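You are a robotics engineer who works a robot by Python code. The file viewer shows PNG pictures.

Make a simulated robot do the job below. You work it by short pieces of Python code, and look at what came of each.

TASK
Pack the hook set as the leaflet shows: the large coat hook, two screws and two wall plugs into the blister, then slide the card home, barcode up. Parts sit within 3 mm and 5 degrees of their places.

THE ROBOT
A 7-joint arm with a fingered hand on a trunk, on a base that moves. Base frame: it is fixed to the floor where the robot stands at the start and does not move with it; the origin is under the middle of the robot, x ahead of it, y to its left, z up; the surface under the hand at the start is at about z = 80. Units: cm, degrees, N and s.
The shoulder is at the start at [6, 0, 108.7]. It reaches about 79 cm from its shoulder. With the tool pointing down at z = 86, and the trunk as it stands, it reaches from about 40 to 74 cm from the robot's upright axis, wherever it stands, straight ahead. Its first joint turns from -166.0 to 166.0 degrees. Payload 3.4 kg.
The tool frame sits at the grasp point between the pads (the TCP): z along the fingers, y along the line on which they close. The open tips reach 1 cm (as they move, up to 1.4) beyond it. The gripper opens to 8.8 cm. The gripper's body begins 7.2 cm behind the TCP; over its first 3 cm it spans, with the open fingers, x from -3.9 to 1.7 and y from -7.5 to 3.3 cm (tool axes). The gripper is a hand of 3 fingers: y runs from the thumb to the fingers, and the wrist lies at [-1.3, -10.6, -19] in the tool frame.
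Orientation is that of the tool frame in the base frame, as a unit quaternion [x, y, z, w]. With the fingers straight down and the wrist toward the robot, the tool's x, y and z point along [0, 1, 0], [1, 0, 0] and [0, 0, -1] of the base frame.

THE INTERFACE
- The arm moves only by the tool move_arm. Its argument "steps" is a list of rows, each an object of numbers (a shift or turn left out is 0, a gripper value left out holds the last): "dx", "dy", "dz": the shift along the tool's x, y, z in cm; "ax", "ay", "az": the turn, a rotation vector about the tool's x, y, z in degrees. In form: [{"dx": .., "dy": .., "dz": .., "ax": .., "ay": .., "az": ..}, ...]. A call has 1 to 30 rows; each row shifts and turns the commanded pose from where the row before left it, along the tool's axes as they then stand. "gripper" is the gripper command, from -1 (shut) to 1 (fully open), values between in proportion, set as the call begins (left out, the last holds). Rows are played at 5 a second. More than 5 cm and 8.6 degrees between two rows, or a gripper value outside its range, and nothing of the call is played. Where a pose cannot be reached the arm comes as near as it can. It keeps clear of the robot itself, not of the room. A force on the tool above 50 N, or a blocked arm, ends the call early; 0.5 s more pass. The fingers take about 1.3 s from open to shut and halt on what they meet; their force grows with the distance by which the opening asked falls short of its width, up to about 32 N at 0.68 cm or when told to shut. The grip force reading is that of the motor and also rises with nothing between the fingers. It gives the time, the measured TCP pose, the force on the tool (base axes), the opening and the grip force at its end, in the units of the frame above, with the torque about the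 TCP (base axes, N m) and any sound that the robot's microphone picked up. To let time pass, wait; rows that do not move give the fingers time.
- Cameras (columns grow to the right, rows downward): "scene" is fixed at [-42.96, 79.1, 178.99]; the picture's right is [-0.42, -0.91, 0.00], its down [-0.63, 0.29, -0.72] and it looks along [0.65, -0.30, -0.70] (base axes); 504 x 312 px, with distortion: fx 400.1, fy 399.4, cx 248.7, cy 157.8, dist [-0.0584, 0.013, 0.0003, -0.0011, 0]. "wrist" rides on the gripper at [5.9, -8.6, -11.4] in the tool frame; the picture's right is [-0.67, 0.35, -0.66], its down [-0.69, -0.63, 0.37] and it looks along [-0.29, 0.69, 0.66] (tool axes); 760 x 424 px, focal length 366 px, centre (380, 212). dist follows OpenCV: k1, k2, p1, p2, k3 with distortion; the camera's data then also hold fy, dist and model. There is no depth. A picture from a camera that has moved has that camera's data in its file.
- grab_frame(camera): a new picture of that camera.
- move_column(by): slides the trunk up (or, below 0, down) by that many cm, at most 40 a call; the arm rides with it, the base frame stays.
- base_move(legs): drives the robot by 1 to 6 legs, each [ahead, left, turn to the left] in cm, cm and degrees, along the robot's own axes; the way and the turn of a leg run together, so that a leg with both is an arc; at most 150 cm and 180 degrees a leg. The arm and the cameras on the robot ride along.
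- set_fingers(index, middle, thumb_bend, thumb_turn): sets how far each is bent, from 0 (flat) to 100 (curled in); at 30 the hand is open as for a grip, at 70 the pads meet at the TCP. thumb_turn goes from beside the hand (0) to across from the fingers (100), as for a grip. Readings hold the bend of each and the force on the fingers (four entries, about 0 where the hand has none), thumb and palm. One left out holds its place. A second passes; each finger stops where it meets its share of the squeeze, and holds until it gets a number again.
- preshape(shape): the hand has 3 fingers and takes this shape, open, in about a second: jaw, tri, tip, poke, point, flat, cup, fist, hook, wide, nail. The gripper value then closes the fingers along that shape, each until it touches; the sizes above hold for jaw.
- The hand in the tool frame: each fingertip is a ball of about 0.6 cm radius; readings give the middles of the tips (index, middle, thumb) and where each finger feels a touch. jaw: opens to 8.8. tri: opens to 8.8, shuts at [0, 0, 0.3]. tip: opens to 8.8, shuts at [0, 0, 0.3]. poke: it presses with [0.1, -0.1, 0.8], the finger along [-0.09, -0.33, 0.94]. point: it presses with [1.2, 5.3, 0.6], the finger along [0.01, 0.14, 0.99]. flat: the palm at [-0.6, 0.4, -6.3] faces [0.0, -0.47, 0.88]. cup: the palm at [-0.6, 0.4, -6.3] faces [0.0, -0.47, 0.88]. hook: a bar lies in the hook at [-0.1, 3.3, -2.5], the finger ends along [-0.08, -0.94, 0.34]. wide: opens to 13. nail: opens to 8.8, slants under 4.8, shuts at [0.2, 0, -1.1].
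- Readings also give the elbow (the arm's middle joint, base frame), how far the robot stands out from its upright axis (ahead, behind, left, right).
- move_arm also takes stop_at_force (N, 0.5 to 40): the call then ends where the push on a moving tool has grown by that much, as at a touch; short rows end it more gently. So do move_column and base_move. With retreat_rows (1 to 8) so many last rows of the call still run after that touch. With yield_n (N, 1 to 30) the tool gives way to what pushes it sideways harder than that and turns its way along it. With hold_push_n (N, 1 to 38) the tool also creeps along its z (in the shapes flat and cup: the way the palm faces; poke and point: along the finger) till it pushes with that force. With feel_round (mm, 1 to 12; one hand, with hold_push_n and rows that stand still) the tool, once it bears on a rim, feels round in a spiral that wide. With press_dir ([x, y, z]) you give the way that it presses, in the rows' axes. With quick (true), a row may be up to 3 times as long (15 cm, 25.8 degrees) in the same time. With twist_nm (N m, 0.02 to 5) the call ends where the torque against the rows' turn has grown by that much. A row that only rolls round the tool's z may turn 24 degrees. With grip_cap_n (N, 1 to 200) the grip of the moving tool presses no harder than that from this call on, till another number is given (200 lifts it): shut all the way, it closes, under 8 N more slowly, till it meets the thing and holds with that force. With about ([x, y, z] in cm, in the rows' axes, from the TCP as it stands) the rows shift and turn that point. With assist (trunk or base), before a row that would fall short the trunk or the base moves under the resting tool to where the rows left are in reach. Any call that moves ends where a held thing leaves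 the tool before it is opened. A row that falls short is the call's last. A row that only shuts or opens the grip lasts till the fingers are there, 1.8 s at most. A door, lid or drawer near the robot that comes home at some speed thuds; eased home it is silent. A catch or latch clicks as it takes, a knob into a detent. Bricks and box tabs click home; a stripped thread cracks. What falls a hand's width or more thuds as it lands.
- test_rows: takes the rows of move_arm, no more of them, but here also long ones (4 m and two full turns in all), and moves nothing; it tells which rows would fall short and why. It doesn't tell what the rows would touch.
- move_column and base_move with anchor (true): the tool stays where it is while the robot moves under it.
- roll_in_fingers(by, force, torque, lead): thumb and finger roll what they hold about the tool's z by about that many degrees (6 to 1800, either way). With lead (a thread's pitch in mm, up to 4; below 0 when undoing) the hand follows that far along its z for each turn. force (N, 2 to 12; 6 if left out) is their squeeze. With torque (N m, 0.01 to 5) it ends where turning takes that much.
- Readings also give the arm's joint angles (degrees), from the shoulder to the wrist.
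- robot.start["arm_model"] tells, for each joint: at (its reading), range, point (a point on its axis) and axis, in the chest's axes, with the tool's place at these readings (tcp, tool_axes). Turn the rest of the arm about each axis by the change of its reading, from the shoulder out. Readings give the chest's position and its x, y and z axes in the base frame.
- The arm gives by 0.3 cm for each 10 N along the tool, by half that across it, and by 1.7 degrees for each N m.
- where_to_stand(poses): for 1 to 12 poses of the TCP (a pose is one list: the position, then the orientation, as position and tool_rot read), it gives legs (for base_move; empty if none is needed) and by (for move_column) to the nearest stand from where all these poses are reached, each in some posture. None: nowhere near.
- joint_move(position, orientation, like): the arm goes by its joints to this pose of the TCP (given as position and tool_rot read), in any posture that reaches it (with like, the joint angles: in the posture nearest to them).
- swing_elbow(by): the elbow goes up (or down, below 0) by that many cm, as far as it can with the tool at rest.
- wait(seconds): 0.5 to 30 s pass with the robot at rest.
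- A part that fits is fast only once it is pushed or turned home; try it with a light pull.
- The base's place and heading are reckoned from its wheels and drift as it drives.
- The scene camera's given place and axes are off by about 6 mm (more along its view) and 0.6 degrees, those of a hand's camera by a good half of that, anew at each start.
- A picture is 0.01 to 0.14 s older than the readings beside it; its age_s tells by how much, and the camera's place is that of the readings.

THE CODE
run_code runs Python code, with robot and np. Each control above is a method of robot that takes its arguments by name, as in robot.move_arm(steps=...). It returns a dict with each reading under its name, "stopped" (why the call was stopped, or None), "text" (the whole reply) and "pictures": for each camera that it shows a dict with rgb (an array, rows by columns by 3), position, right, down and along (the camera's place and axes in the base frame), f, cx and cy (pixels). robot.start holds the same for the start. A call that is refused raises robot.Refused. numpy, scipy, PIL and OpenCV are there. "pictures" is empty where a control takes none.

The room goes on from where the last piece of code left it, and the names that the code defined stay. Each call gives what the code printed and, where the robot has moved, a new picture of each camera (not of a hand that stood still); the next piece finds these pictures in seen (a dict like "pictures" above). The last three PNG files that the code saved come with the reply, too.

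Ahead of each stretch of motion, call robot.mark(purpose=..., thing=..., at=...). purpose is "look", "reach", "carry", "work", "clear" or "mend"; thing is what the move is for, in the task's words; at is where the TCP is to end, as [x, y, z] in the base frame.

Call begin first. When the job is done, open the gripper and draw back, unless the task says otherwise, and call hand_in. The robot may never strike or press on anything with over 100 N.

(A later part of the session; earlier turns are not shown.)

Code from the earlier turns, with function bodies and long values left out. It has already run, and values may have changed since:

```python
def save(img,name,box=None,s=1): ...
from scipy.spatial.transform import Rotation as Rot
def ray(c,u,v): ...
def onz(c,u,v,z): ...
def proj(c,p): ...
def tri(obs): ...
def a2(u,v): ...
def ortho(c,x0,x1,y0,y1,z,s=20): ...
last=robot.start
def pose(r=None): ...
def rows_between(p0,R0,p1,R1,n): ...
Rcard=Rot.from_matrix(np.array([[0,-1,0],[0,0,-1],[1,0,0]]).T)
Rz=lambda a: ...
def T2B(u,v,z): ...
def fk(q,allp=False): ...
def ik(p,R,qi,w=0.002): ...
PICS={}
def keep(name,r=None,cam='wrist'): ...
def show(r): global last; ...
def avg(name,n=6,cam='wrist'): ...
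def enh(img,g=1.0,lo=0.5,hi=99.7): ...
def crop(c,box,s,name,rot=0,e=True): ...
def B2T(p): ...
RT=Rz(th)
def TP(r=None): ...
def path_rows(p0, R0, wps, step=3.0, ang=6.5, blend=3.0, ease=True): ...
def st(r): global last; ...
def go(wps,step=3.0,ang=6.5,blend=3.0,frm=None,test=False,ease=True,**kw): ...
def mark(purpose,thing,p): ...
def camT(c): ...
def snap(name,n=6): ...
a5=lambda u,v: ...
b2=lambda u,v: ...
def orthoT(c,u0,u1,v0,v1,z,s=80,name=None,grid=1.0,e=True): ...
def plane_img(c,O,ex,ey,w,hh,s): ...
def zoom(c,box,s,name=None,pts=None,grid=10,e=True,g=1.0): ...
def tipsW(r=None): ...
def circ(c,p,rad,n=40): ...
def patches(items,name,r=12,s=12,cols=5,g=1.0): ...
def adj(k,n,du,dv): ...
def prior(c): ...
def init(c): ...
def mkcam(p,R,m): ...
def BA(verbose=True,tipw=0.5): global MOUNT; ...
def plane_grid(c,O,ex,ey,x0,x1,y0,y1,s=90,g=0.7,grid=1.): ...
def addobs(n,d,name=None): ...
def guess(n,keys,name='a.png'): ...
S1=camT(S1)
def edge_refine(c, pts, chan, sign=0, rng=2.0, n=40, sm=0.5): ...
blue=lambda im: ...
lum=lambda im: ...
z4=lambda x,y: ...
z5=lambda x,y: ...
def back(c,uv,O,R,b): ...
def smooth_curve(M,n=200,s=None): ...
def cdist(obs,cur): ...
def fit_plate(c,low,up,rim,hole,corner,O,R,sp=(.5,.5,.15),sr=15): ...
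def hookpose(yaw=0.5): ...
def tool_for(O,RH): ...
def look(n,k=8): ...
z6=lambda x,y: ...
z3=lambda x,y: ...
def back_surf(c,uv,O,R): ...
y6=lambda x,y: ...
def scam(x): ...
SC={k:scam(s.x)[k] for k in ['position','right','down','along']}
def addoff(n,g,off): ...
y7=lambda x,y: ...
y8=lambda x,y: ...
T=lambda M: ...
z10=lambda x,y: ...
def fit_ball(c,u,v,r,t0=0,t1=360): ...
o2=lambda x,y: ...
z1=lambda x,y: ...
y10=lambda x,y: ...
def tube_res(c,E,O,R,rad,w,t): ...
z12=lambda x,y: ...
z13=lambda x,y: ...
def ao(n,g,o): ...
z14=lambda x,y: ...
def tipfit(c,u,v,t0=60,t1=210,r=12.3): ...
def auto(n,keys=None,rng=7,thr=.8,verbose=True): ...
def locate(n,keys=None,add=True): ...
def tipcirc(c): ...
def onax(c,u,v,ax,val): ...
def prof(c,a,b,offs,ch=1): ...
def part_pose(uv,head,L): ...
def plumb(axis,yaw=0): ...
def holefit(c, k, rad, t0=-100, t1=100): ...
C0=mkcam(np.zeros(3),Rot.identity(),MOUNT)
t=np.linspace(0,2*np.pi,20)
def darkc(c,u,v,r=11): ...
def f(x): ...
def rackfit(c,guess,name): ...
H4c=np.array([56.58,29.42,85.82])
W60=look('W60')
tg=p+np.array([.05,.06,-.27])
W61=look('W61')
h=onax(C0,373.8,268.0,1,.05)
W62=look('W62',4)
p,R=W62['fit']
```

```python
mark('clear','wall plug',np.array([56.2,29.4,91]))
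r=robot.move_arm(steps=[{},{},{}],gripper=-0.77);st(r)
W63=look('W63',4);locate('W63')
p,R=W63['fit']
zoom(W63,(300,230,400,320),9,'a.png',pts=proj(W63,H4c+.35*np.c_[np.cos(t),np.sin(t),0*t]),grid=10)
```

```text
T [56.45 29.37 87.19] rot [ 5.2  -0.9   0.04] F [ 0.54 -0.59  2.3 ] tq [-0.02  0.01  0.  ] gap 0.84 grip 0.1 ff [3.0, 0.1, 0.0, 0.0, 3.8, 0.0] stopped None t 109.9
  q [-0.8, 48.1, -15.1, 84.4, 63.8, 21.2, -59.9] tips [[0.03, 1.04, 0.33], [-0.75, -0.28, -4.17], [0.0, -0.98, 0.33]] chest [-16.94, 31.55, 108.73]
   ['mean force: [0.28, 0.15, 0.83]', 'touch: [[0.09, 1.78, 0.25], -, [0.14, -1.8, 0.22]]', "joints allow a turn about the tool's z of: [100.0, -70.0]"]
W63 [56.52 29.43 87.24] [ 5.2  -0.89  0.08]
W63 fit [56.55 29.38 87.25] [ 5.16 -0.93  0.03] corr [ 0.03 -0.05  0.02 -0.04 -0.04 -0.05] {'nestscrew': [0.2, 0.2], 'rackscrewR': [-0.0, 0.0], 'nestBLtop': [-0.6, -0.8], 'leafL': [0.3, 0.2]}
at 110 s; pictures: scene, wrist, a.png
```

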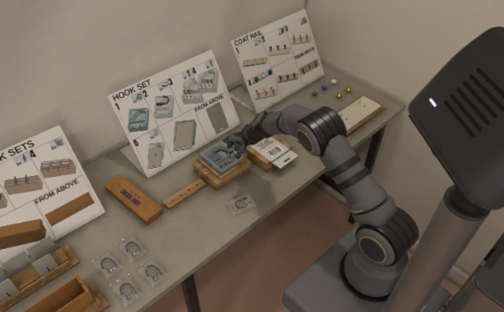

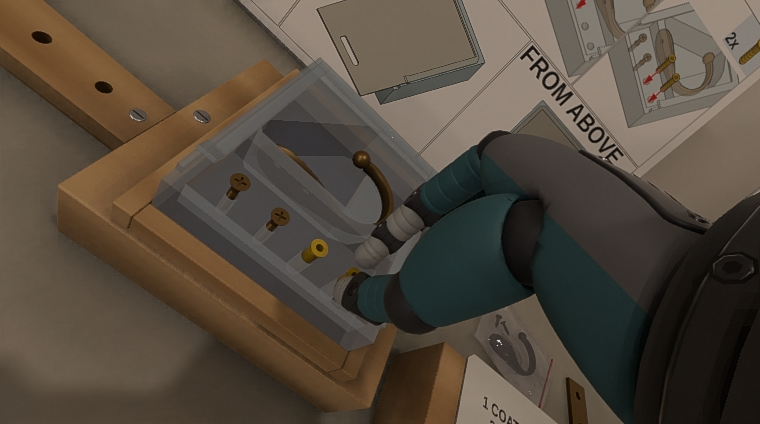

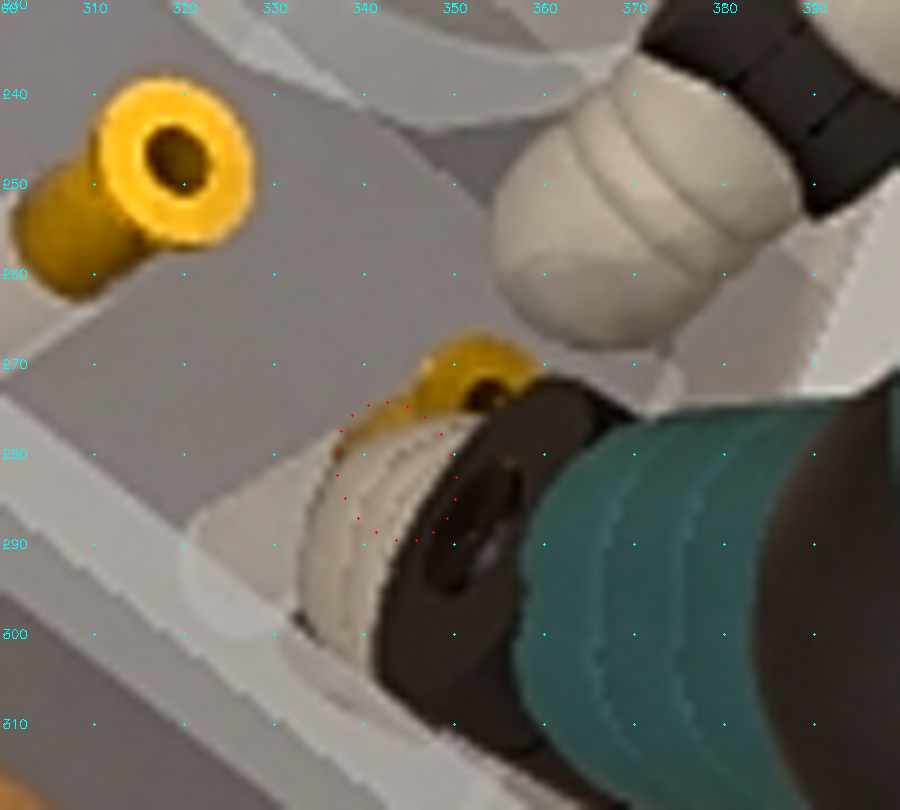

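```python
print(last['text'])
print(onz(W63,353.8,275.2,86.8))
```

```text
clock: 109.9
position: [44.77, 45.22, 87.19]
tool_rot: [0.588, 0.807, 0.033, -0.032]
wrist_force: [0.7, -0.4, 2.3]
mean force: [0.28, 0.15, 0.83]
torque: [-0.02, 0.0, 0.0]
finger_gap: 0.84
grasp_force: 0.1
shape: tip
bend: [66.0, 95.0, 67.0, 100.0]
finger forces: [3.0, 0.1, 0.0, 0.0, 3.8, 0.0]
fingertips: [[0.03, 1.04, 0.33], [-0.75, -0.28, -4.17], [0.0, -0.98, 0.33]]
touch: [[0.09, 1.78, 0.25], -, [0.14, -1.8, 0.22]]
joint angles: [-0.8, 48.1, -15.1, 84.4, 63.8, 21.2, -59.9]
elbow: [9.55, 38.85, 123.77]
joints allow a turn about the tool's z of: [100.0, -70.0]
trunk travel left (down, up): [-55.9, 3.1]
robot x, y, heading: [-16.82, 31.56, 17.0]
stands out: [66.5, 26.4, 27.4, 25.5]
chest position: [-16.94, 31.55, 108.73]
chest axes: [[0.9549, 0.297, 0.0002], [-0.297, 0.9549, -0.0004], [-0.0003, 0.0004, 1.0]]
[56.5 29.5 86.8]
at 110 s; pictures: none, as the robot has not moved
```

```python
p,R=W63['fit']
up=R.inv().apply([0,0,1.])
row=lambda d:dict(dx=float(d[0]),dy=float(d[1]),dz=float(d[2]))
r=robot.move_arm(steps=[{},row(up*.15),row(up*.3),row(up*.3)],gripper=-0.845);st(r)
W64=look('W64',4);locate('W64')
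p,R=W64['fit']
zoom(W64,(300,230,400,320),9,'a.png',pts=proj(W64,H4c+.35*np.c_[np.cos(t),np.sin(t),0*t]),grid=10)
```

```text
T [56.51 29.57 87.72] rot [ 5.13 -0.8   0.04] F [-1.17  0.27 -0.3 ] tq [ 0.03 -0.02  0.01] gap 0.89 grip 0.0 ff [0.0, 0.0, 0.1, 0.0, 0.1, 0.1] stopped stopped in row 4: the held thing left the tool; the commanded pose is now the measured one t 111.5
  q [-1.3, 47.3, -15.5, 84.9, 63.2, 21.5, -59.1] tips [[0.03, 0.86, 0.25], [-0.82, -0.24, -3.94], [0.03, -0.97, 0.25]] chest [-16.91, 31.56, 108.72]
   ["joints allow a turn about the tool's z of: [100.0, -70.0]", 'stopped in row 4: the held thing left the tool; the commanded pose is now the measured one']
W64 [56.51 29.47 87.72] [ 5.2  -0.85  0.06]
W64 fit [56.45 29.46 87.72] [ 5.16 -0.88  0.08] corr [-0.06 -0.02  0.   -0.04 -0.03  0.02] {'nestscrew': [0.1, 0.1], 'rackscrewR': [-0.1, 0.1], 'nestBLtop': [-0.2, -0.6], 'leafL': [0.3, 0.1]}
at 111 s; pictures: scene, wrist, a.png
```

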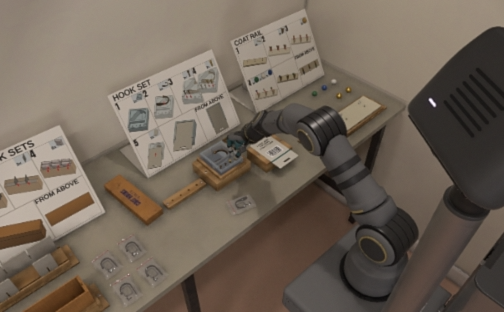

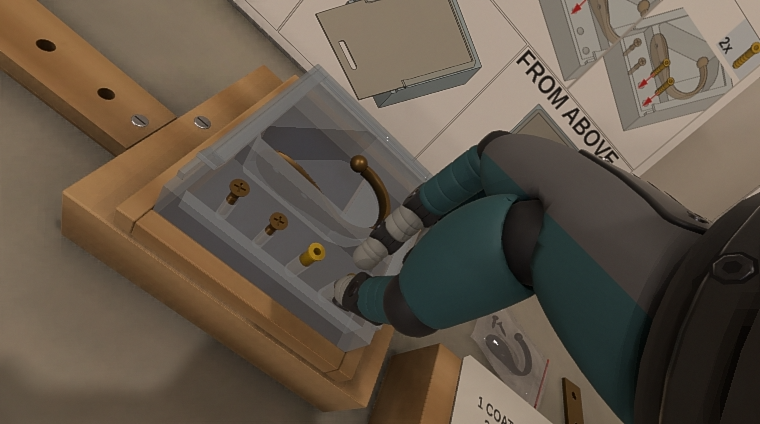

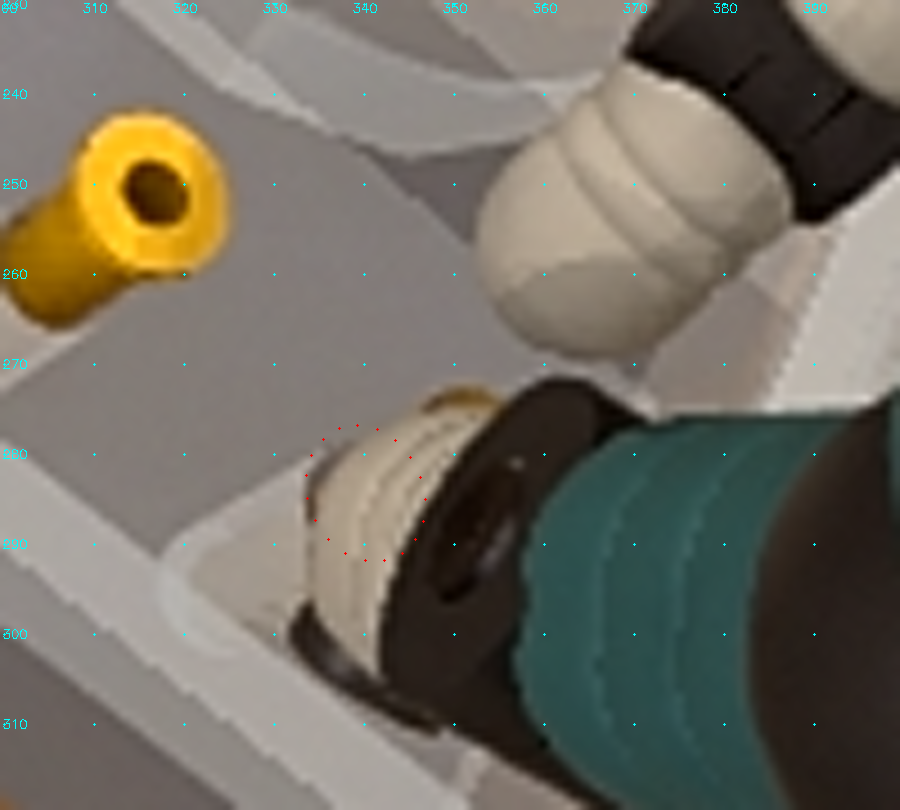

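```python
S2=camT(avg('S2',12,'scene'));S2.update(SC)
a=zoom(S1,(235,120,315,185),11,None,grid=10);b=zoom(S2,(235,120,315,185),11,None,grid=10)
save(a,'a.png');save(b,'b.png')
for n,c in PICS.items():
    if 'fit' in c:
        try:
            uv=proj(c,np.array([[57,20,85],[45,20,85],[57,12,85],[45,12,85.]]))
            print(n,c['fit'][0],np.round(uv).tolist())
        except Exception as e: print(n,e)
```

```text
w1 [ 33.86  41.04 108.05] [[422.0, 284.0], [395.0, 361.0], [455.0, 317.0], [436.0, 396.0]]
w2 [56.45 30.43 94.23] [[385.0, 397.0], [294.0, 658.0], [456.0, 455.0], [408.0, 708.0]]
w3 [43.59 54.9  88.39] [[643.0, 463.0], [656.0, 642.0], [682.0, 515.0], [707.0, 701.0]]
w4 [43.83 56.8  82.29] [[892.0, 573.0], [995.0, 909.0], [969.0, 665.0], [1109.0, 1042.0]]
w6 [60.19 34.08 90.79] [[482.0, 473.0], [477.0, 874.0], [565.0, 512.0], [605.0, 868.0]]
w7 [59.72 34.32 88.68] [[510.0, 492.0], [535.0, 1008.0], [597.0, 546.0], [680.0, 1006.0]]
w8 [59.89 34.01 88.09] [[502.0, 455.0], [539.0, 876.0], [574.0, 490.0], [643.0, 841.0]]
w9 [59.78 34.26 88.18] [[505.0, 456.0], [543.0, 871.0], [575.0, 491.0], [644.0, 838.0]]
w10 [57.4  32.82 92.84] [[418.0, 434.0], [338.0, 731.0], [489.0, 491.0], [452.0, 777.0]]
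w11 [57.35 32.86 92.91] [[418.0, 434.0], [339.0, 731.0], [488.0, 492.0], [452.0, 776.0]]
w12 [61.05 30.98 86.69] [[468.0, 503.0], [370.0, 1120.0], [559.0, 573.0], [553.0, 1112.0]]
w13 [61.13 29.92 86.23] [[462.0, 495.0], [350.0, 1158.0], [557.0, 569.0], [550.0, 1140.0]]
w14 [59.57 33.36 91.46] [[430.0, 478.0], [345.0, 853.0], [506.0, 537.0], [474.0, 888.0]]
w15 [58.54 52.01 86.58] [[665.0, 599.0], [713.0, 965.0], [713.0, 639.0], [776.0, 977.0]]
w16 [59.47 53.29 82.63] [[755.0, 655.0], [874.0, 1143.0], [799.0, 697.0], [925.0, 1133.0]]
w17 [59.4  53.35 82.66] [[753.0, 654.0], [872.0, 1138.0], [798.0, 695.0], [923.0, 1129.0]]
w18 [59.41 53.36 82.67] [[753.0, 654.0], [872.0, 1138.0], [798.0, 695.0], [923.0, 1129.0]]
w19 [59.45 52.97 82.68] [[751.0, 653.0], [870.0, 1142.0], [797.0, 695.0], [922.0, 1133.0]]
w20 [59.44 52.96 82.67] [[751.0, 653.0], [869.0, 1140.0], [796.0, 694.0], [921.0, 1131.0]]
w21 [59.43 53.13 85.24] [[699.0, 637.0], [774.0, 1060.0], [746.0, 677.0], [834.0, 1063.0]]
w22 [56.24 35.36 89.05] [[463.0, 435.0], [415.0, 741.0], [518.0, 491.0], [504.0, 775.0]]
w23 [56.35 35.26 88.17] [[474.0, 437.0], [431.0, 758.0], [529.0, 494.0], [520.0, 789.0]]
w24 [56.47 35.18 87.65] [[481.0, 439.0], [441.0, 770.0], [536.0, 496.0], [530.0, 800.0]]
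w25 [56.42 35.16 87.38] [[485.0, 438.0], [446.0, 772.0], [539.0, 496.0], [535.0, 802.0]]
w26 [56.51 36.48 91.  ] [[476.0, 448.0], [431.0, 745.0], [540.0, 503.0], [530.0, 786.0]]
w27 [59.38 49.99 83.49] [[714.0, 625.0], [809.0, 1102.0], [764.0, 669.0], [871.0, 1098.0]]
w28 [59.35 49.95 82.68] [[733.0, 631.0], [844.0, 1134.0], [782.0, 676.0], [904.0, 1125.0]]
w29 [59.41 49.91 82.66] [[733.0, 632.0], [846.0, 1138.0], [782.0, 677.0], [905.0, 1128.0]]
w30 [59.4  49.91 82.66] [[733.0, 632.0], [846.0, 1138.0], [782.0, 676.0], [905.0, 1128.0]]
w31 [59.33 50.07 83.18] [[722.0, 627.0], [823.0, 1112.0], [771.0, 671.0], [884.0, 1106.0]]
w32 [59.43 50.09 85.45] [[676.0, 615.0], [740.0, 1045.0], [727.0, 658.0], [808.0, 1049.0]]
w33 [56.38 33.39 88.79] [[474.0, 426.0], [427.0, 766.0], [544.0, 489.0], [541.0, 812.0]]
w34 [56.7  33.62 88.21] [[484.0, 434.0], [441.0, 793.0], [554.0, 497.0], [558.0, 836.0]]
w35 [56.51 33.54 88.03] [[486.0, 430.0], [445.0, 786.0], [556.0, 494.0], [560.0, 830.0]]
w36 [56.6  33.56 87.36] [[496.0, 432.0], [461.0, 803.0], [567.0, 497.0], [578.0, 846.0]]
w37 [56.78 34.93 90.87] [[464.0, 441.0], [410.0, 747.0], [531.0, 498.0], [516.0, 790.0]]
w38 [59.53 46.73 83.99] [[680.0, 605.0], [759.0, 1099.0], [734.0, 653.0], [832.0, 1095.0]]
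w39 [59.39 46.72 82.72] [[708.0, 610.0], [812.0, 1140.0], [761.0, 659.0], [880.0, 1129.0]]
w40 [59.4  46.66 82.65] [[709.0, 610.0], [815.0, 1143.0], [762.0, 659.0], [883.0, 1131.0]]
w41 [59.5  46.86 85.54] [[650.0, 597.0], [704.0, 1046.0], [705.0, 643.0], [780.0, 1050.0]]
w42 [56.58 31.28 88.61] [[458.0, 408.0], [390.0, 751.0], [533.0, 474.0], [517.0, 800.0]]
w43 [56.58 31.23 88.35] [[461.0, 407.0], [394.0, 754.0], [537.0, 474.0], [522.0, 804.0]]
w44 [56.7  31.36 88.07] [[466.0, 410.0], [401.0, 766.0], [542.0, 477.0], [530.0, 815.0]]
W45 [56.7  31.36 88.07] [[466.0, 410.0], [401.0, 767.0], [542.0, 477.0], [530.0, 815.0]]
W46 [56.72 31.21 87.55] [[472.0, 409.0], [409.0, 777.0], [549.0, 478.0], [540.0, 825.0]]
W47 [56.69 31.31 87.65] [[471.0, 411.0], [406.0, 778.0], [547.0, 481.0], [537.0, 829.0]]
W48 [57.16 33.4  90.97] [[448.0, 435.0], [381.0, 751.0], [520.0, 494.0], [497.0, 796.0]]
W49 [59.49 43.62 83.77] [[659.0, 584.0], [730.0, 1105.0], [718.0, 636.0], [813.0, 1099.0]]
W50 [59.49 43.43 82.78] [[677.0, 592.0], [761.0, 1153.0], [735.0, 646.0], [841.0, 1140.0]]
W51 [59.49 43.48 82.69] [[679.0, 594.0], [765.0, 1158.0], [737.0, 648.0], [845.0, 1144.0]]
W52 [59.39 43.43 82.64] [[680.0, 592.0], [769.0, 1157.0], [739.0, 646.0], [849.0, 1144.0]]
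W53 [59.32 43.65 82.65] [[681.0, 591.0], [768.0, 1147.0], [738.0, 645.0], [846.0, 1135.0]]
W54 [59.33 43.72 82.69] [[680.0, 591.0], [767.0, 1145.0], [738.0, 645.0], [846.0, 1134.0]]
W55 [59.41 43.73 82.65] [[682.0, 594.0], [770.0, 1154.0], [740.0, 648.0], [849.0, 1142.0]]
W56 [59.32 43.78 85.32] [[625.0, 575.0], [662.0, 1039.0], [684.0, 626.0], [748.0, 1045.0]]
W57 [56.67 29.41 88.79] [[450.0, 395.0], [373.0, 761.0], [540.0, 467.0], [529.0, 828.0]]
W58 [56.28 29.44 88.12] [[461.0, 387.0], [391.0, 753.0], [551.0, 460.0], [547.0, 821.0]]
W59 [56.44 29.51 87.57] [[469.0, 390.0], [402.0, 774.0], [560.0, 464.0], [562.0, 841.0]]
W60 [56.49 29.35 87.49] [[468.0, 389.0], [399.0, 776.0], [560.0, 464.0], [560.0, 844.0]]
W61 [56.57 29.48 87.37] [[471.0, 392.0], [404.0, 784.0], [563.0, 467.0], [566.0, 852.0]]
W62 [56.53 29.47 87.18] [[474.0, 391.0], [408.0, 787.0], [566.0, 466.0], [572.0, 855.0]]
W63 [56.55 29.38 87.25] [[472.0, 390.0], [405.0, 785.0], [564.0, 465.0], [569.0, 853.0]]
W64 [56.45 29.46 87.72] [[467.0, 390.0], [397.0, 771.0], [558.0, 464.0], [557.0, 839.0]]
at 111 s; pictures: a.png, b.png
```

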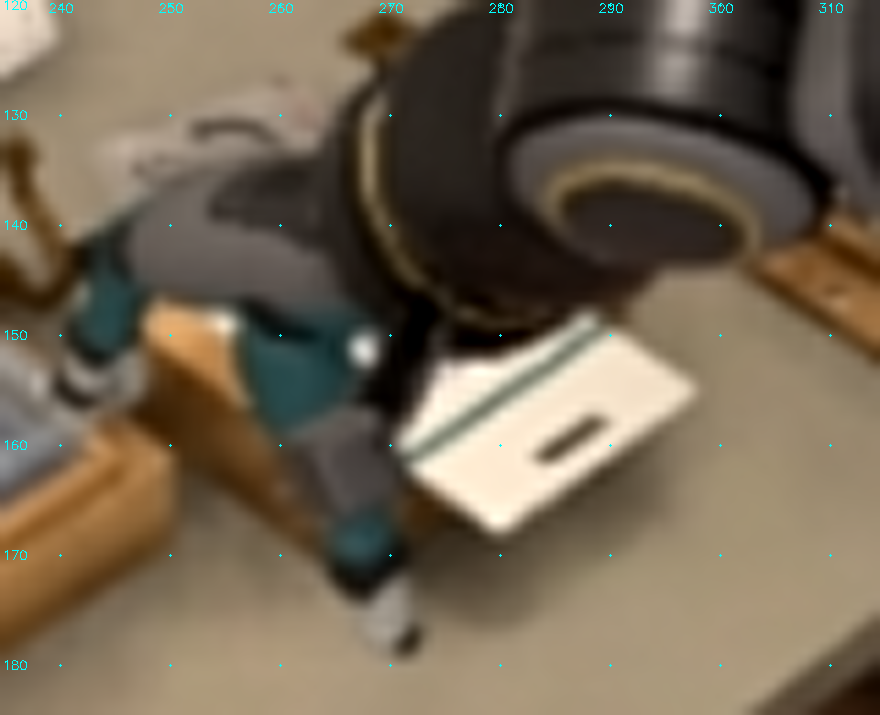

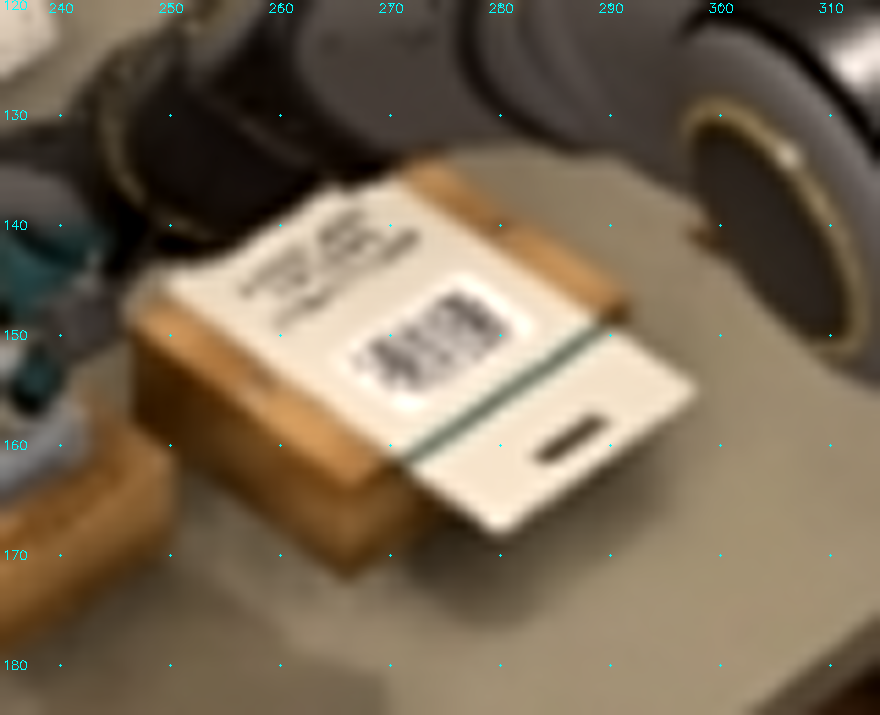

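```python
zoom(PICS['w1'],(370,250,490,424),6,'a.png')
zoom(PICS['w2'],(310,330,480,424),6,'b.png')
zoom(W64,(360,320,560,424),5,'c.png')
```

```text
at 111 s; pictures: a.png, b.png, c.png
```

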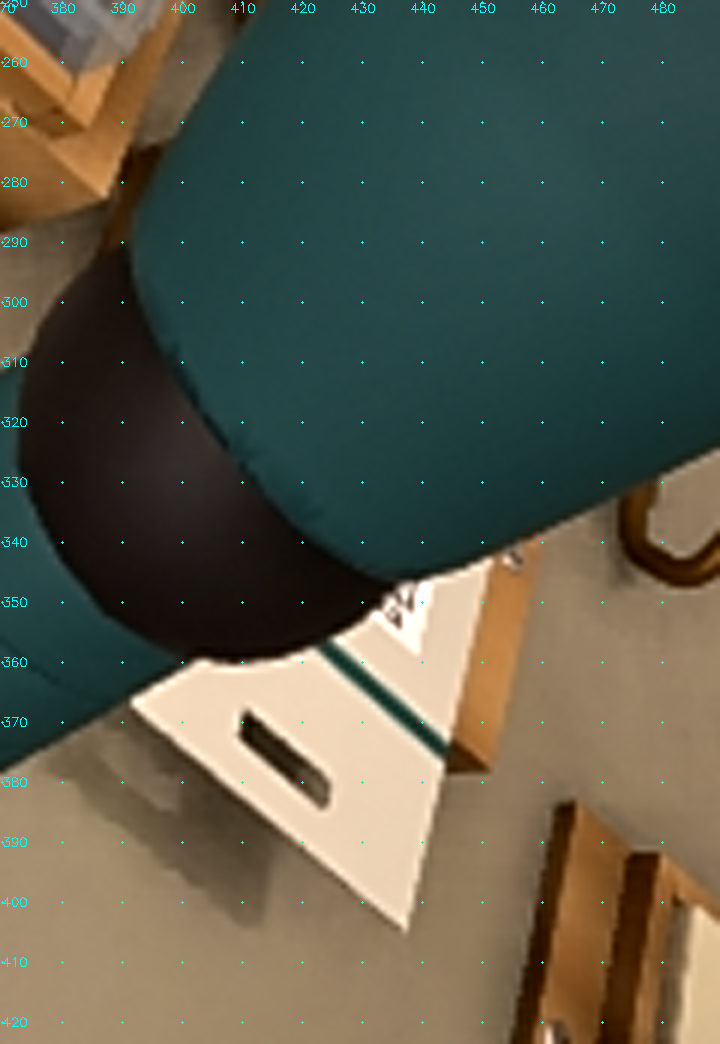

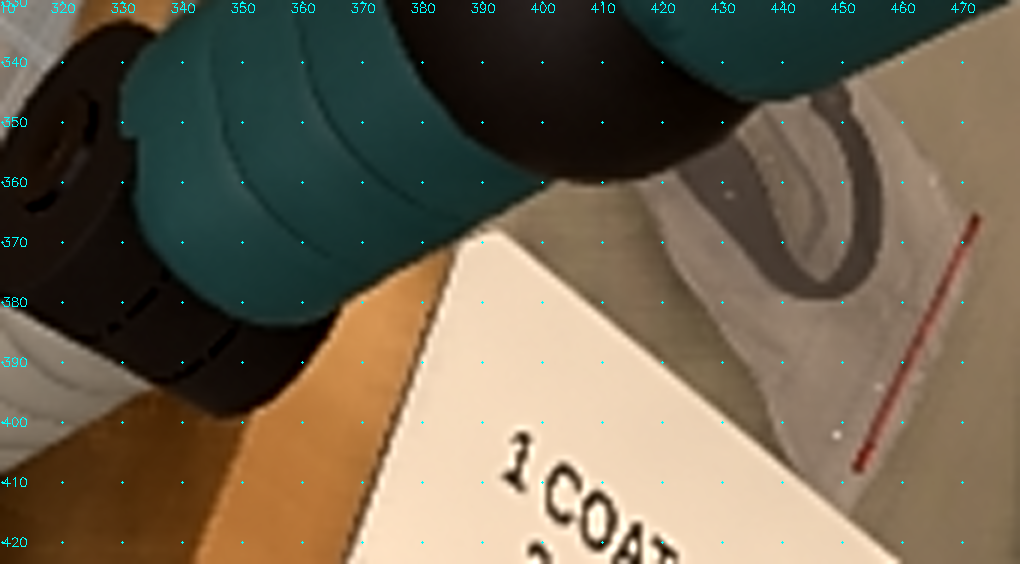

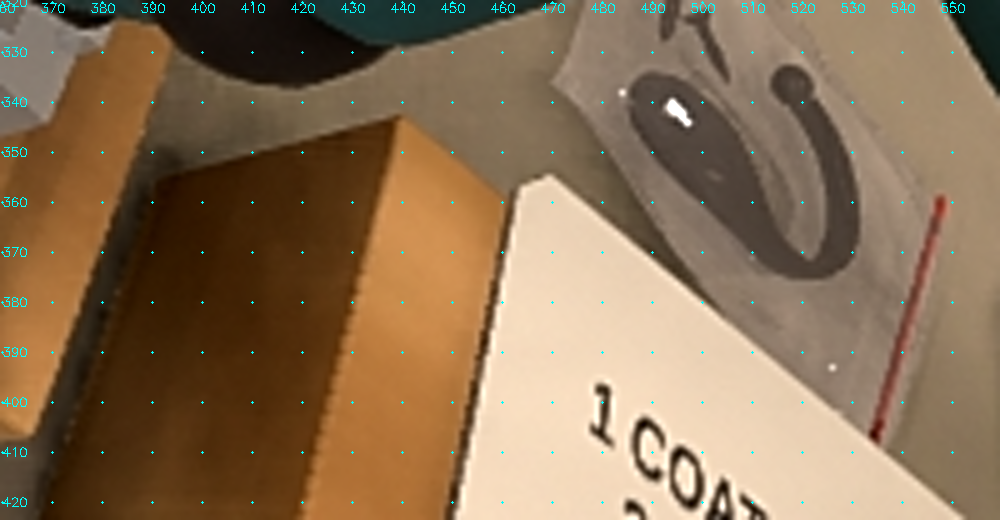

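```python
w1=PICS['w1'];w2=PICS['w2']
print('far chamfer',tri([(w2,392,367.8),(W64,469.6,354.2)]))
print('digit 1 top',tri([(w2,397.3,402.3),(W64,480.8,396.6)]))
print('near L',tri([(w1,391.2,366.8),(S2,279.7,168.3)]))
print('near R',tri([(w1,437.3,405.3),(S2,298.3,155.0)]))
print('slot',tri([(w1,417.0,376.3),(S2,286.4,159.5)]))
print('blk near R top',tri([(w1,451.7,377.6),(S2,292.0,147.2)]))
for z in (85,85.3,85.6):
    print(z,'w1',onz(w1,391.2,366.8,z),onz(w1,437.3,405.3,z),onz(w1,417,376.3,z),'W64',onz(W64,469.6,354.2,z),onz(W64,463.3,357.2,z),onz(W64,450.2,423,z),onz(W64,552.5,423,z))
print('block',onz(W64,390.5,355.5,80.2),onz(W64,439.7,342.5,85.2))
```

```text
far chamfer (array([59.05, 20.17, 84.89]), [array([-0., -0.]), array([0., 0.])])
digit 1 top (array([57.38, 18.66, 84.79]), [array([-0.1, -0.2]), array([0.2, 0.3])])
near L (array([42.66, 22.26, 87.42]), [array([-1. , -0.1]), array([ 0.1, -0.3])])
near R (array([43.79, 12.11, 85.77]), [array([ 0.6, -0.3]), array([0. , 0.2])])
slot (array([44.67, 17.03, 86.25]), [array([ 0.5, -0.2]), array([0. , 0.2])])
blk near R top (array([48.31, 10.44, 85.4 ]), [array([-0.3,  0.3]), array([-0.1, -0.1])])
85 w1 [44.04 20.26 85.  ] [44.12 11.41 85.  ] [45.34 15.98 85.  ] W64 [58.97 20.27 85.  ] [58.52 20.68 85.  ] [54.95 20.67 85.  ] [59.07 12.54 85.  ]
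85.3 w1 [43.88 20.49 85.3 ] [43.96 11.72 85.3 ] [45.16 16.25 85.3 ] W64 [58.73 20.55 85.3 ] [58.29 20.96 85.3 ] [54.8  20.95 85.3 ] [58.83 12.99 85.3 ]
85.6 w1 [43.71 20.72 85.6 ] [43.79 12.03 85.6 ] [44.99 16.52 85.6 ] W64 [58.5  20.84 85.6 ] [58.07 21.24 85.6 ] [54.65 21.23 85.6 ] [58.6  13.43 85.6 ]
block [58.53 22.21 80.2 ] [58.1  22.69 85.2 ]
at 111 s; pictures: none, as the robot has not moved
```

```python
print(robot.start['arm_model'])
print(Rcard.as_matrix())
```

```text
{'at': [-51.25, -25.61, -31.68, 130.59, -38.06, 40.69, 40.54], 'range': [[-164.0, 164.0], [-84.0, 118.0], [-147.0, 147.0], [2.0, 147.0], [-164.0, 164.0], [-115.0, 115.0], [-172.0, 172.0]], 'point': [[6.06, -0.05, -15.32], [6.07, -0.05, 0.03], [3.96, -2.69, 7.08], [2.09, -7.92, 24.77], [11.84, -3.98, 24.88], [29.83, 4.98, 18.37], [34.04, 4.99, 12.78]], 'axis': [[-0.0007, 0.0005, -1.0], [-0.7798, 0.626, 0.0008], [-0.27, -0.3375, 0.9018], [-0.367, 0.9019, 0.2277], [0.8516, 0.4242, -0.3078], [-0.5196, 0.76, -0.3903], [0.6012, 0.0007, -0.7991]], 'slides': [False, False, False, False, False, False, False], 'tcp': [40.4, 6.27, -0.61], 'tool_axes': [[-0.0003, 1.0, 0.0006], [1.0, 0.0003, -0.0008], [-0.0008, 0.0006, -1.0]]}
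[[ 0.  0.  1.]
 [-1.  0.  0.]
 [ 0. -1.  0.]]
at 111 s; pictures: none, as the robot has not moved
```

```python
CH=np.array(last['chest position']);CA=np.array(last['chest axes']).T;RC=Rot.from_matrix(CA)
def toChest(p,R,dz=0,du=0): return RC.inv().apply(RT.apply(np.array(p,float)+[du,0,0])-CH-[0,0,dz]),RC.inv()*RT*R
def fromChest(x,dz=0): return RT.inv().apply(RC.apply(x)+CH+[0,0,dz])
qn=np.array(last['joint angles'])
a,b=fk(qn);print(fromChest(a),TP()[0])
rng_=np.random.default_rng(0)
def sols(p,R,dz=0,du=0,n=25):
    out=[]
    for i in range(n):
        qi=qn+rng_.normal(0,45,7)*(i>0)
        q,e=ik(*toChest(p,R,dz,du),qi,w=.0005)
        if e<.1: out.append(q)
    return out
np.set_printoptions(linewidth=160)
for name,pp in [('grasp',[46.4,16,84.8]),('start',[41.5,32.35,87.6]),('end',[52.9,32.35,87.2])]:
    for yaw in (-25,0,25):
        R=Rz(yaw)*Rcard
        q,e=ik(*toChest(pp,R),qn,w=.001)
        print(name,yaw,np.round(q),round(e,2),'elbow',fromChest(fk(q,True)[2][3]))
```

```text
[56.52 29.59 87.81] [56.51 29.57 87.72]
grasp -25 [ -28.   61.  -46.  121.   -9.  -39. -127.] 0.0 elbow [ 22.06  44.06 119.06]
grasp 0 [ 34.  46.   2. 118. 138.  39.  12.] 0.0 elbow [ 17.09  23.14 124.29]
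grasp 25 [ 36.  52.  -6. 103.  96.  51.  32.] 0.0 elbow [ 17.66  21.34 121.98]
start -25 [ -73.   58.  -54.  136.   15.  -23. -124.] 0.0 elbow [  9.21  56.38 120.8 ]
start 0 [-69.  72. -61. 143. 164.  59.  72.] 0.18 elbow [ 11.68  57.54 115.17]
start 25 [ 22.  34.   1. 136. 127.  47.   9.] 0.0 elbow [ 15.84  28.37 128.28]
end -25 [ -56.   64.  -51.  110.    7.  -12. -123.] 0.0 elbow [ 15.77  53.6  118.08]
end 0 [-26.  48. -30. 117. 164.  35.  33.] 0.0 elbow [ 19.58  42.83 123.98]
end 25 [ 25.  46.  11. 110. 120.  31.  21.] 0.0 elbow [ 18.91  26.67 124.46]
at 111 s; pictures: none, as the robot has not moved
```

```python
Ry=lambda a:Rot.from_rotvec([0,np.radians(a),0])
def Rc(yaw=0,pitch=0): return Ry(pitch)*Rz(yaw)*Rcard
p,R=W64['fit']
def seq(yaw):
    Rg=Rc(yaw,8)
    qg,_=ik(*toChest([39.5,16,88],Rg),np.array([34,46,2,118,138,39,12.]),w=.001)
    Rm=RT.inv()*RC*fk((qn+qg)/2)[1]
    w=[(p+[0,0,4.5],R),(np.array([47,22,93.]),Rm),(np.array([39.5,16,88.]),Rg),(np.array([41.5,16,84.85]),Rg),(np.array([46.4,16,84.85]),Rg),(np.array([46,16,89.]),Rc(yaw)),(np.array([41,32.35,89.]),Rc(yaw)),(np.array([41.5,32.35,87.3]),Rc(yaw)),(np.array([52.9,32.35,87.2]),Rc(yaw)),(np.array([47,32.35,87.2]),Rc(yaw))]
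    rows=[];pp,Rp=p,R
    for a,b in w:
        n=3 if np.degrees((Rp.inv()*b).magnitude())>30 else 1
        rows+=rows_between(pp,Rp,a,b,n);pp,Rp=a,b
    return rows,qg,w
for yaw in (0,10,20):
    rows,qg,w=seq(yaw);print(yaw,np.round(qg),len(rows));print(robot.test_rows(steps=rows)['text'])
```

```text
0 [ 38.  30.   1. 132. 125.  32.  20.] 14
every row is in reach
fingertips at the last pose, as now bent (base frame): [[35.1, 45.2, 86.4], [30.8, 44.7, 87.6], [35.0, 45.2, 88.3]]
10 [ 38.  32.  -5. 127. 104.  38.  32.] 14
every row is in reach
fingertips at the last pose, as now bent (base frame): [[35.2, 45.2, 86.4], [30.9, 44.0, 87.6], [35.0, 45.3, 88.3]]
20 [ 34.  36. -12. 120.  90.  48.  38.] 14
every row is in reach
fingertips at the last pose, as now bent (base frame): [[35.1, 45.3, 86.4], [31.2, 43.4, 87.6], [35.0, 45.3, 88.3]]
at 111 s; pictures: scene, wrist
```

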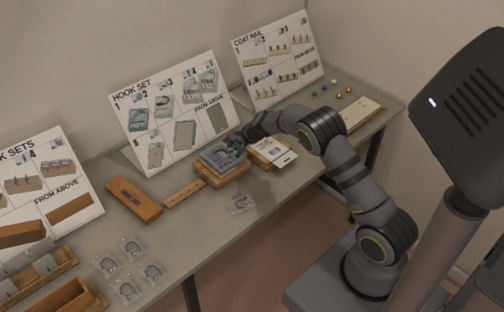

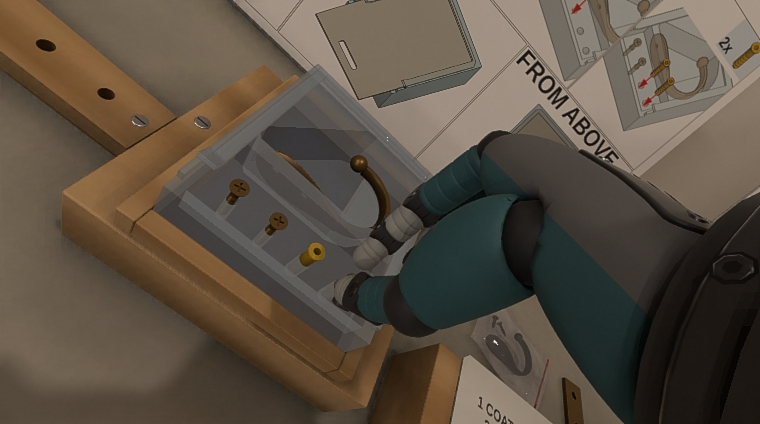

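```python
p,R=W64['fit']
top=np.array([56.0,29.6,93.0])
mark('clear','wall plug',top)
r=go([(p+[0,0,2.0],R),(top,R)],step=1.8,blend=1,frm=(p,R))
W65=look('W65');locate('W65')
zoom(W65,(190,150,420,400),4,'a.png',grid=0)
orthoT(W65,53,68,26,39,87.13,60,'b.png')
```

```text
T [56.02 29.66 92.78] rot [ 5.2  -0.9   0.04] F [-0.85 -0.04  0.8 ] tq [-0.01  0.01 -0.02] gap 0.9 grip 0.0 ff [0.0, 0.0, 0.0, 0.0, 0.0, 0.0] stopped None t 112.8
  q [-5.8, 40.8, -21.4, 86.7, 56.6, 26.4, -50.6] tips [[0.03, 0.86, 0.25], [-0.82, -0.24, -3.94], [0.03, -0.97, 0.25]] chest [-16.92, 31.57, 108.72]
   ["joints allow a turn about the tool's z of: [100.0, -70.0]"]
W65 [56.   29.71 92.85] [ 5.25 -0.93  0.03]
W65 fit [55.95 29.68 92.83] [ 5.24 -0.92  0.1 ] corr [-0.05 -0.03 -0.02 -0.01  0.    0.06] {'nestscrew': [0.0, 0.1], 'rackscrewR': [-0.0, 0.0], 'nestBLtop': [0.0, -0.0], 'leafL': [-0.0, -0.1]}
at 113 s; pictures: scene, wrist, a.png, b.png
```

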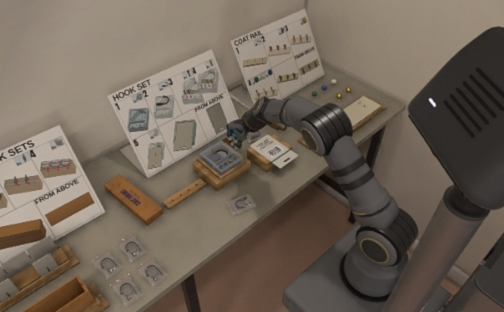

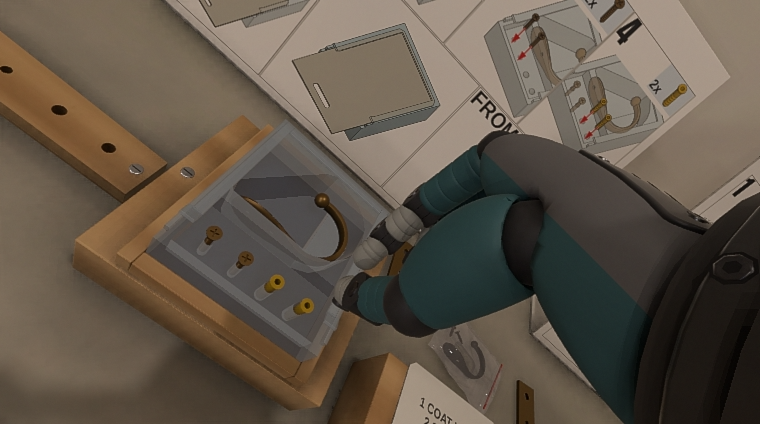

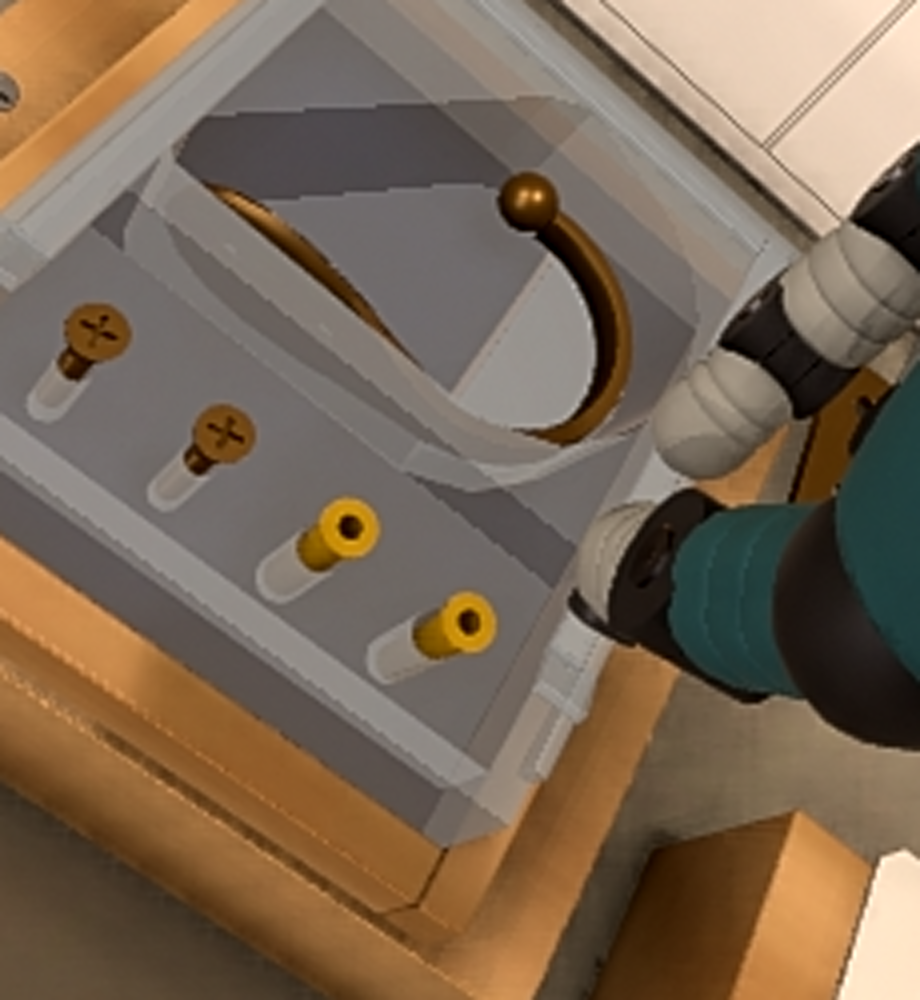

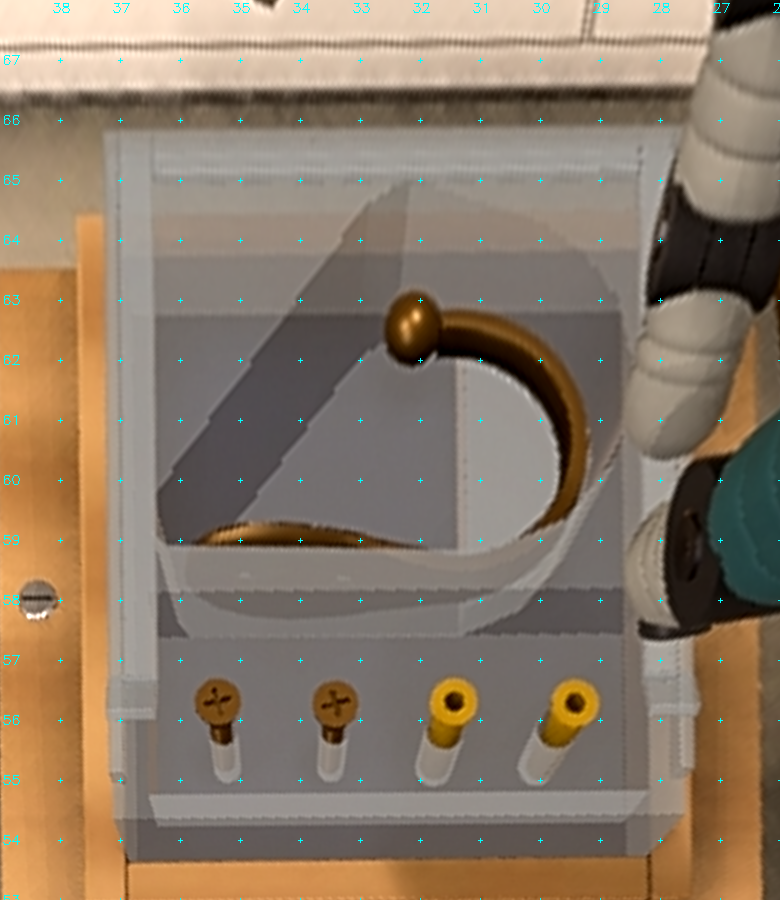

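```python
print('tops',[onz(W65,*q,86.8) for q in [(214.2,232.8),(245.6,258.2),(277.0,281.4),(306.9,305)]])
zoom(W65,(135,170,215,270),10,'a.png',grid=10)
zoom(W65,(280,280,360,375),10,'b.png',grid=10)
zoom(W65,(285,15,450,145),6,'c.png',grid=0)
```

```text
tops [array([56.47, 35.38, 86.8 ]), array([56.43, 33.4 , 86.8 ]), array([56.48, 31.39, 86.8 ]), array([56.46, 29.33, 86.8 ])]
at 113 s; pictures: a.png, b.png, c.png
```

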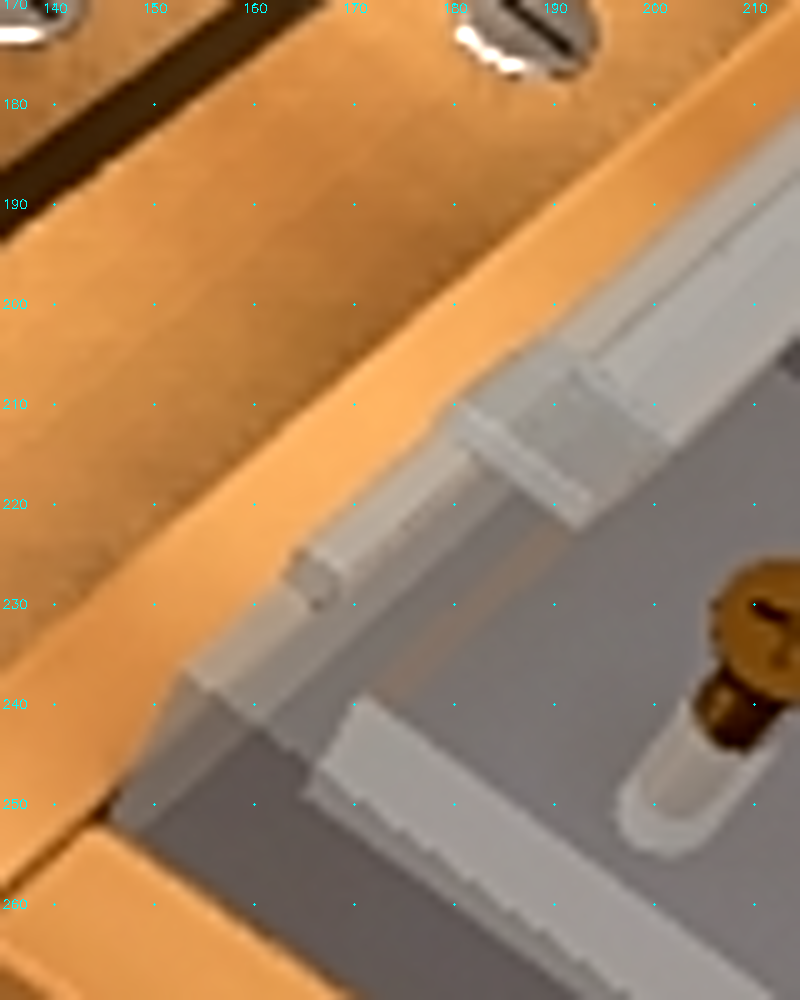

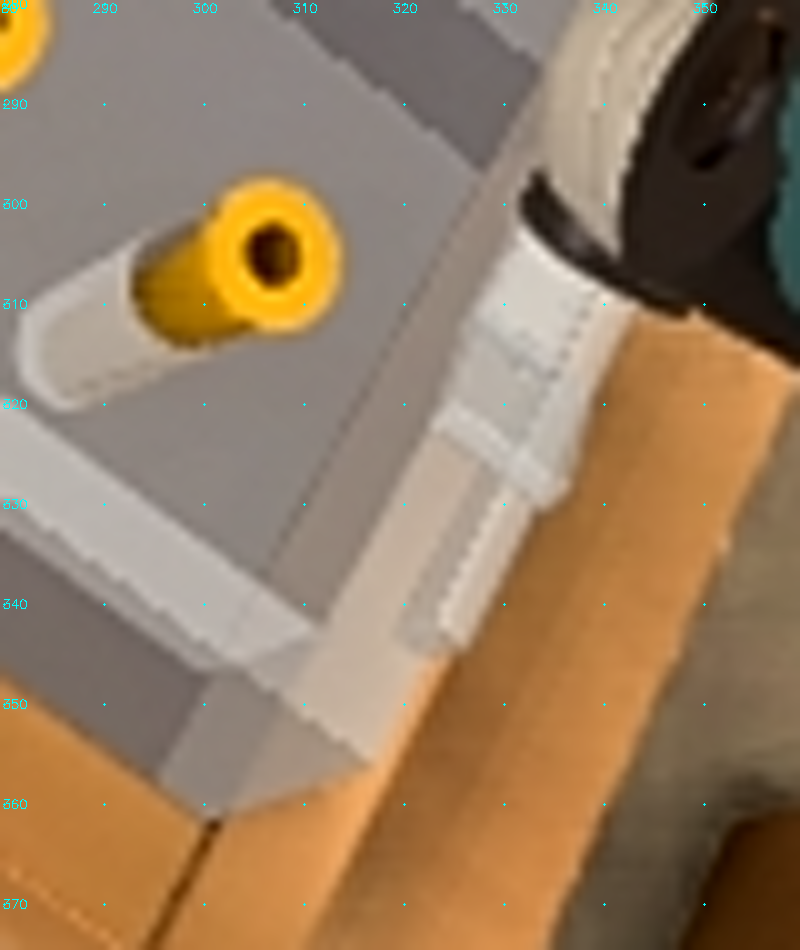

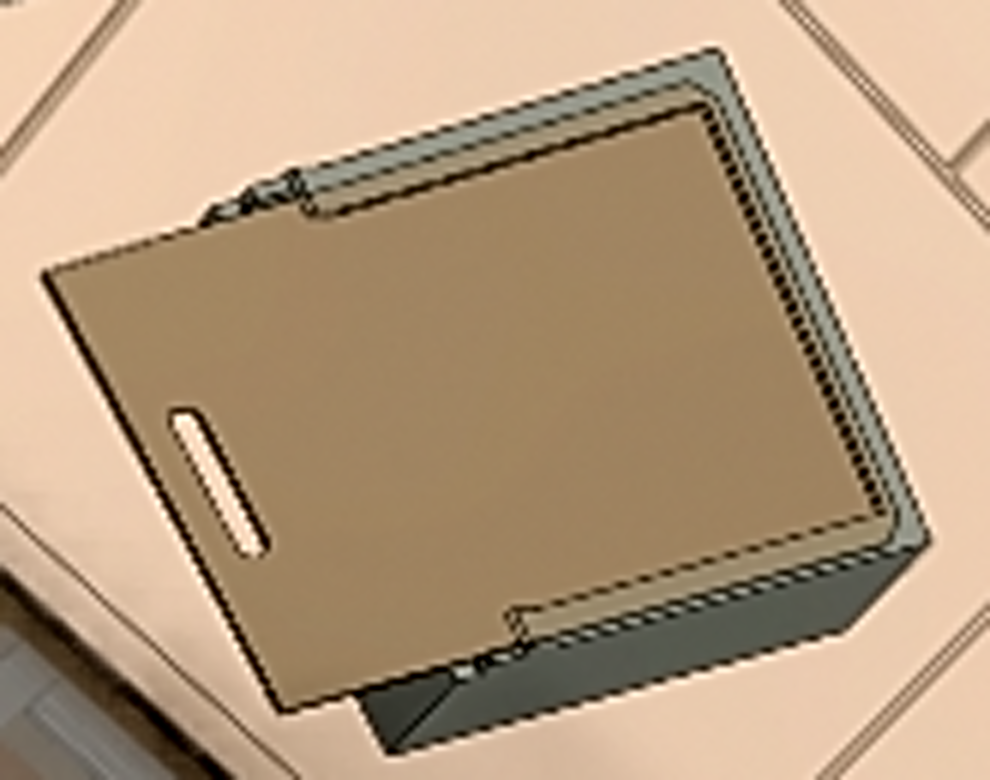

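```python
for nm,q,z in [('Lguide in base',(166.7,230.6),87.13),('Lguide in top',(168.5,228),87.4),('Lguide out top',(164.7,224.4),87.4),('Rguide in base',(319,343.3),87.13),('Rguide in top',(323,342.5),87.4),('Rguide out top',(326,344.4),87.4),
 ('front L',(153,236.5),87.13),('front R',(317,356),87.13),('lip L in low',(192,222.5),87.65),('lip R in low',(322.7,322.2),87.65),('lip L out',(179.7,211.5),87.65),('lip R out',(334.5,330.3),87.65)]:
    print(nm,onz(W65,*q,z))
zoom(W65,(330,340,500,424),6,'a.png')
orthoT(W65,53.5,58,26.5,29.5,87.13,200,'b.png')
orthoT(W65,53.5,58,35.2,38.2,87.13,200,'c.png')
```

```text
Lguide in base [54.95 36.91 87.13]
Lguide in top [54.98 36.9  87.4 ]
Lguide out top [55.01 37.13 87.4 ]
Rguide in base [55.03 27.81 87.13]
Rguide in top [55.07 27.74 87.4 ]
Rguide out top [55.08 27.55 87.4 ]
front L [54.37 37.11 87.13]
front R [54.45 27.59 87.13]
lip L in low [55.75 36.36 87.65]
lip R in low [55.8  28.37 87.65]
lip L out [55.81 37.09 87.65]
lip R out [55.85 27.58 87.65]
at 113 s; pictures: a.png, b.png, c.png
```

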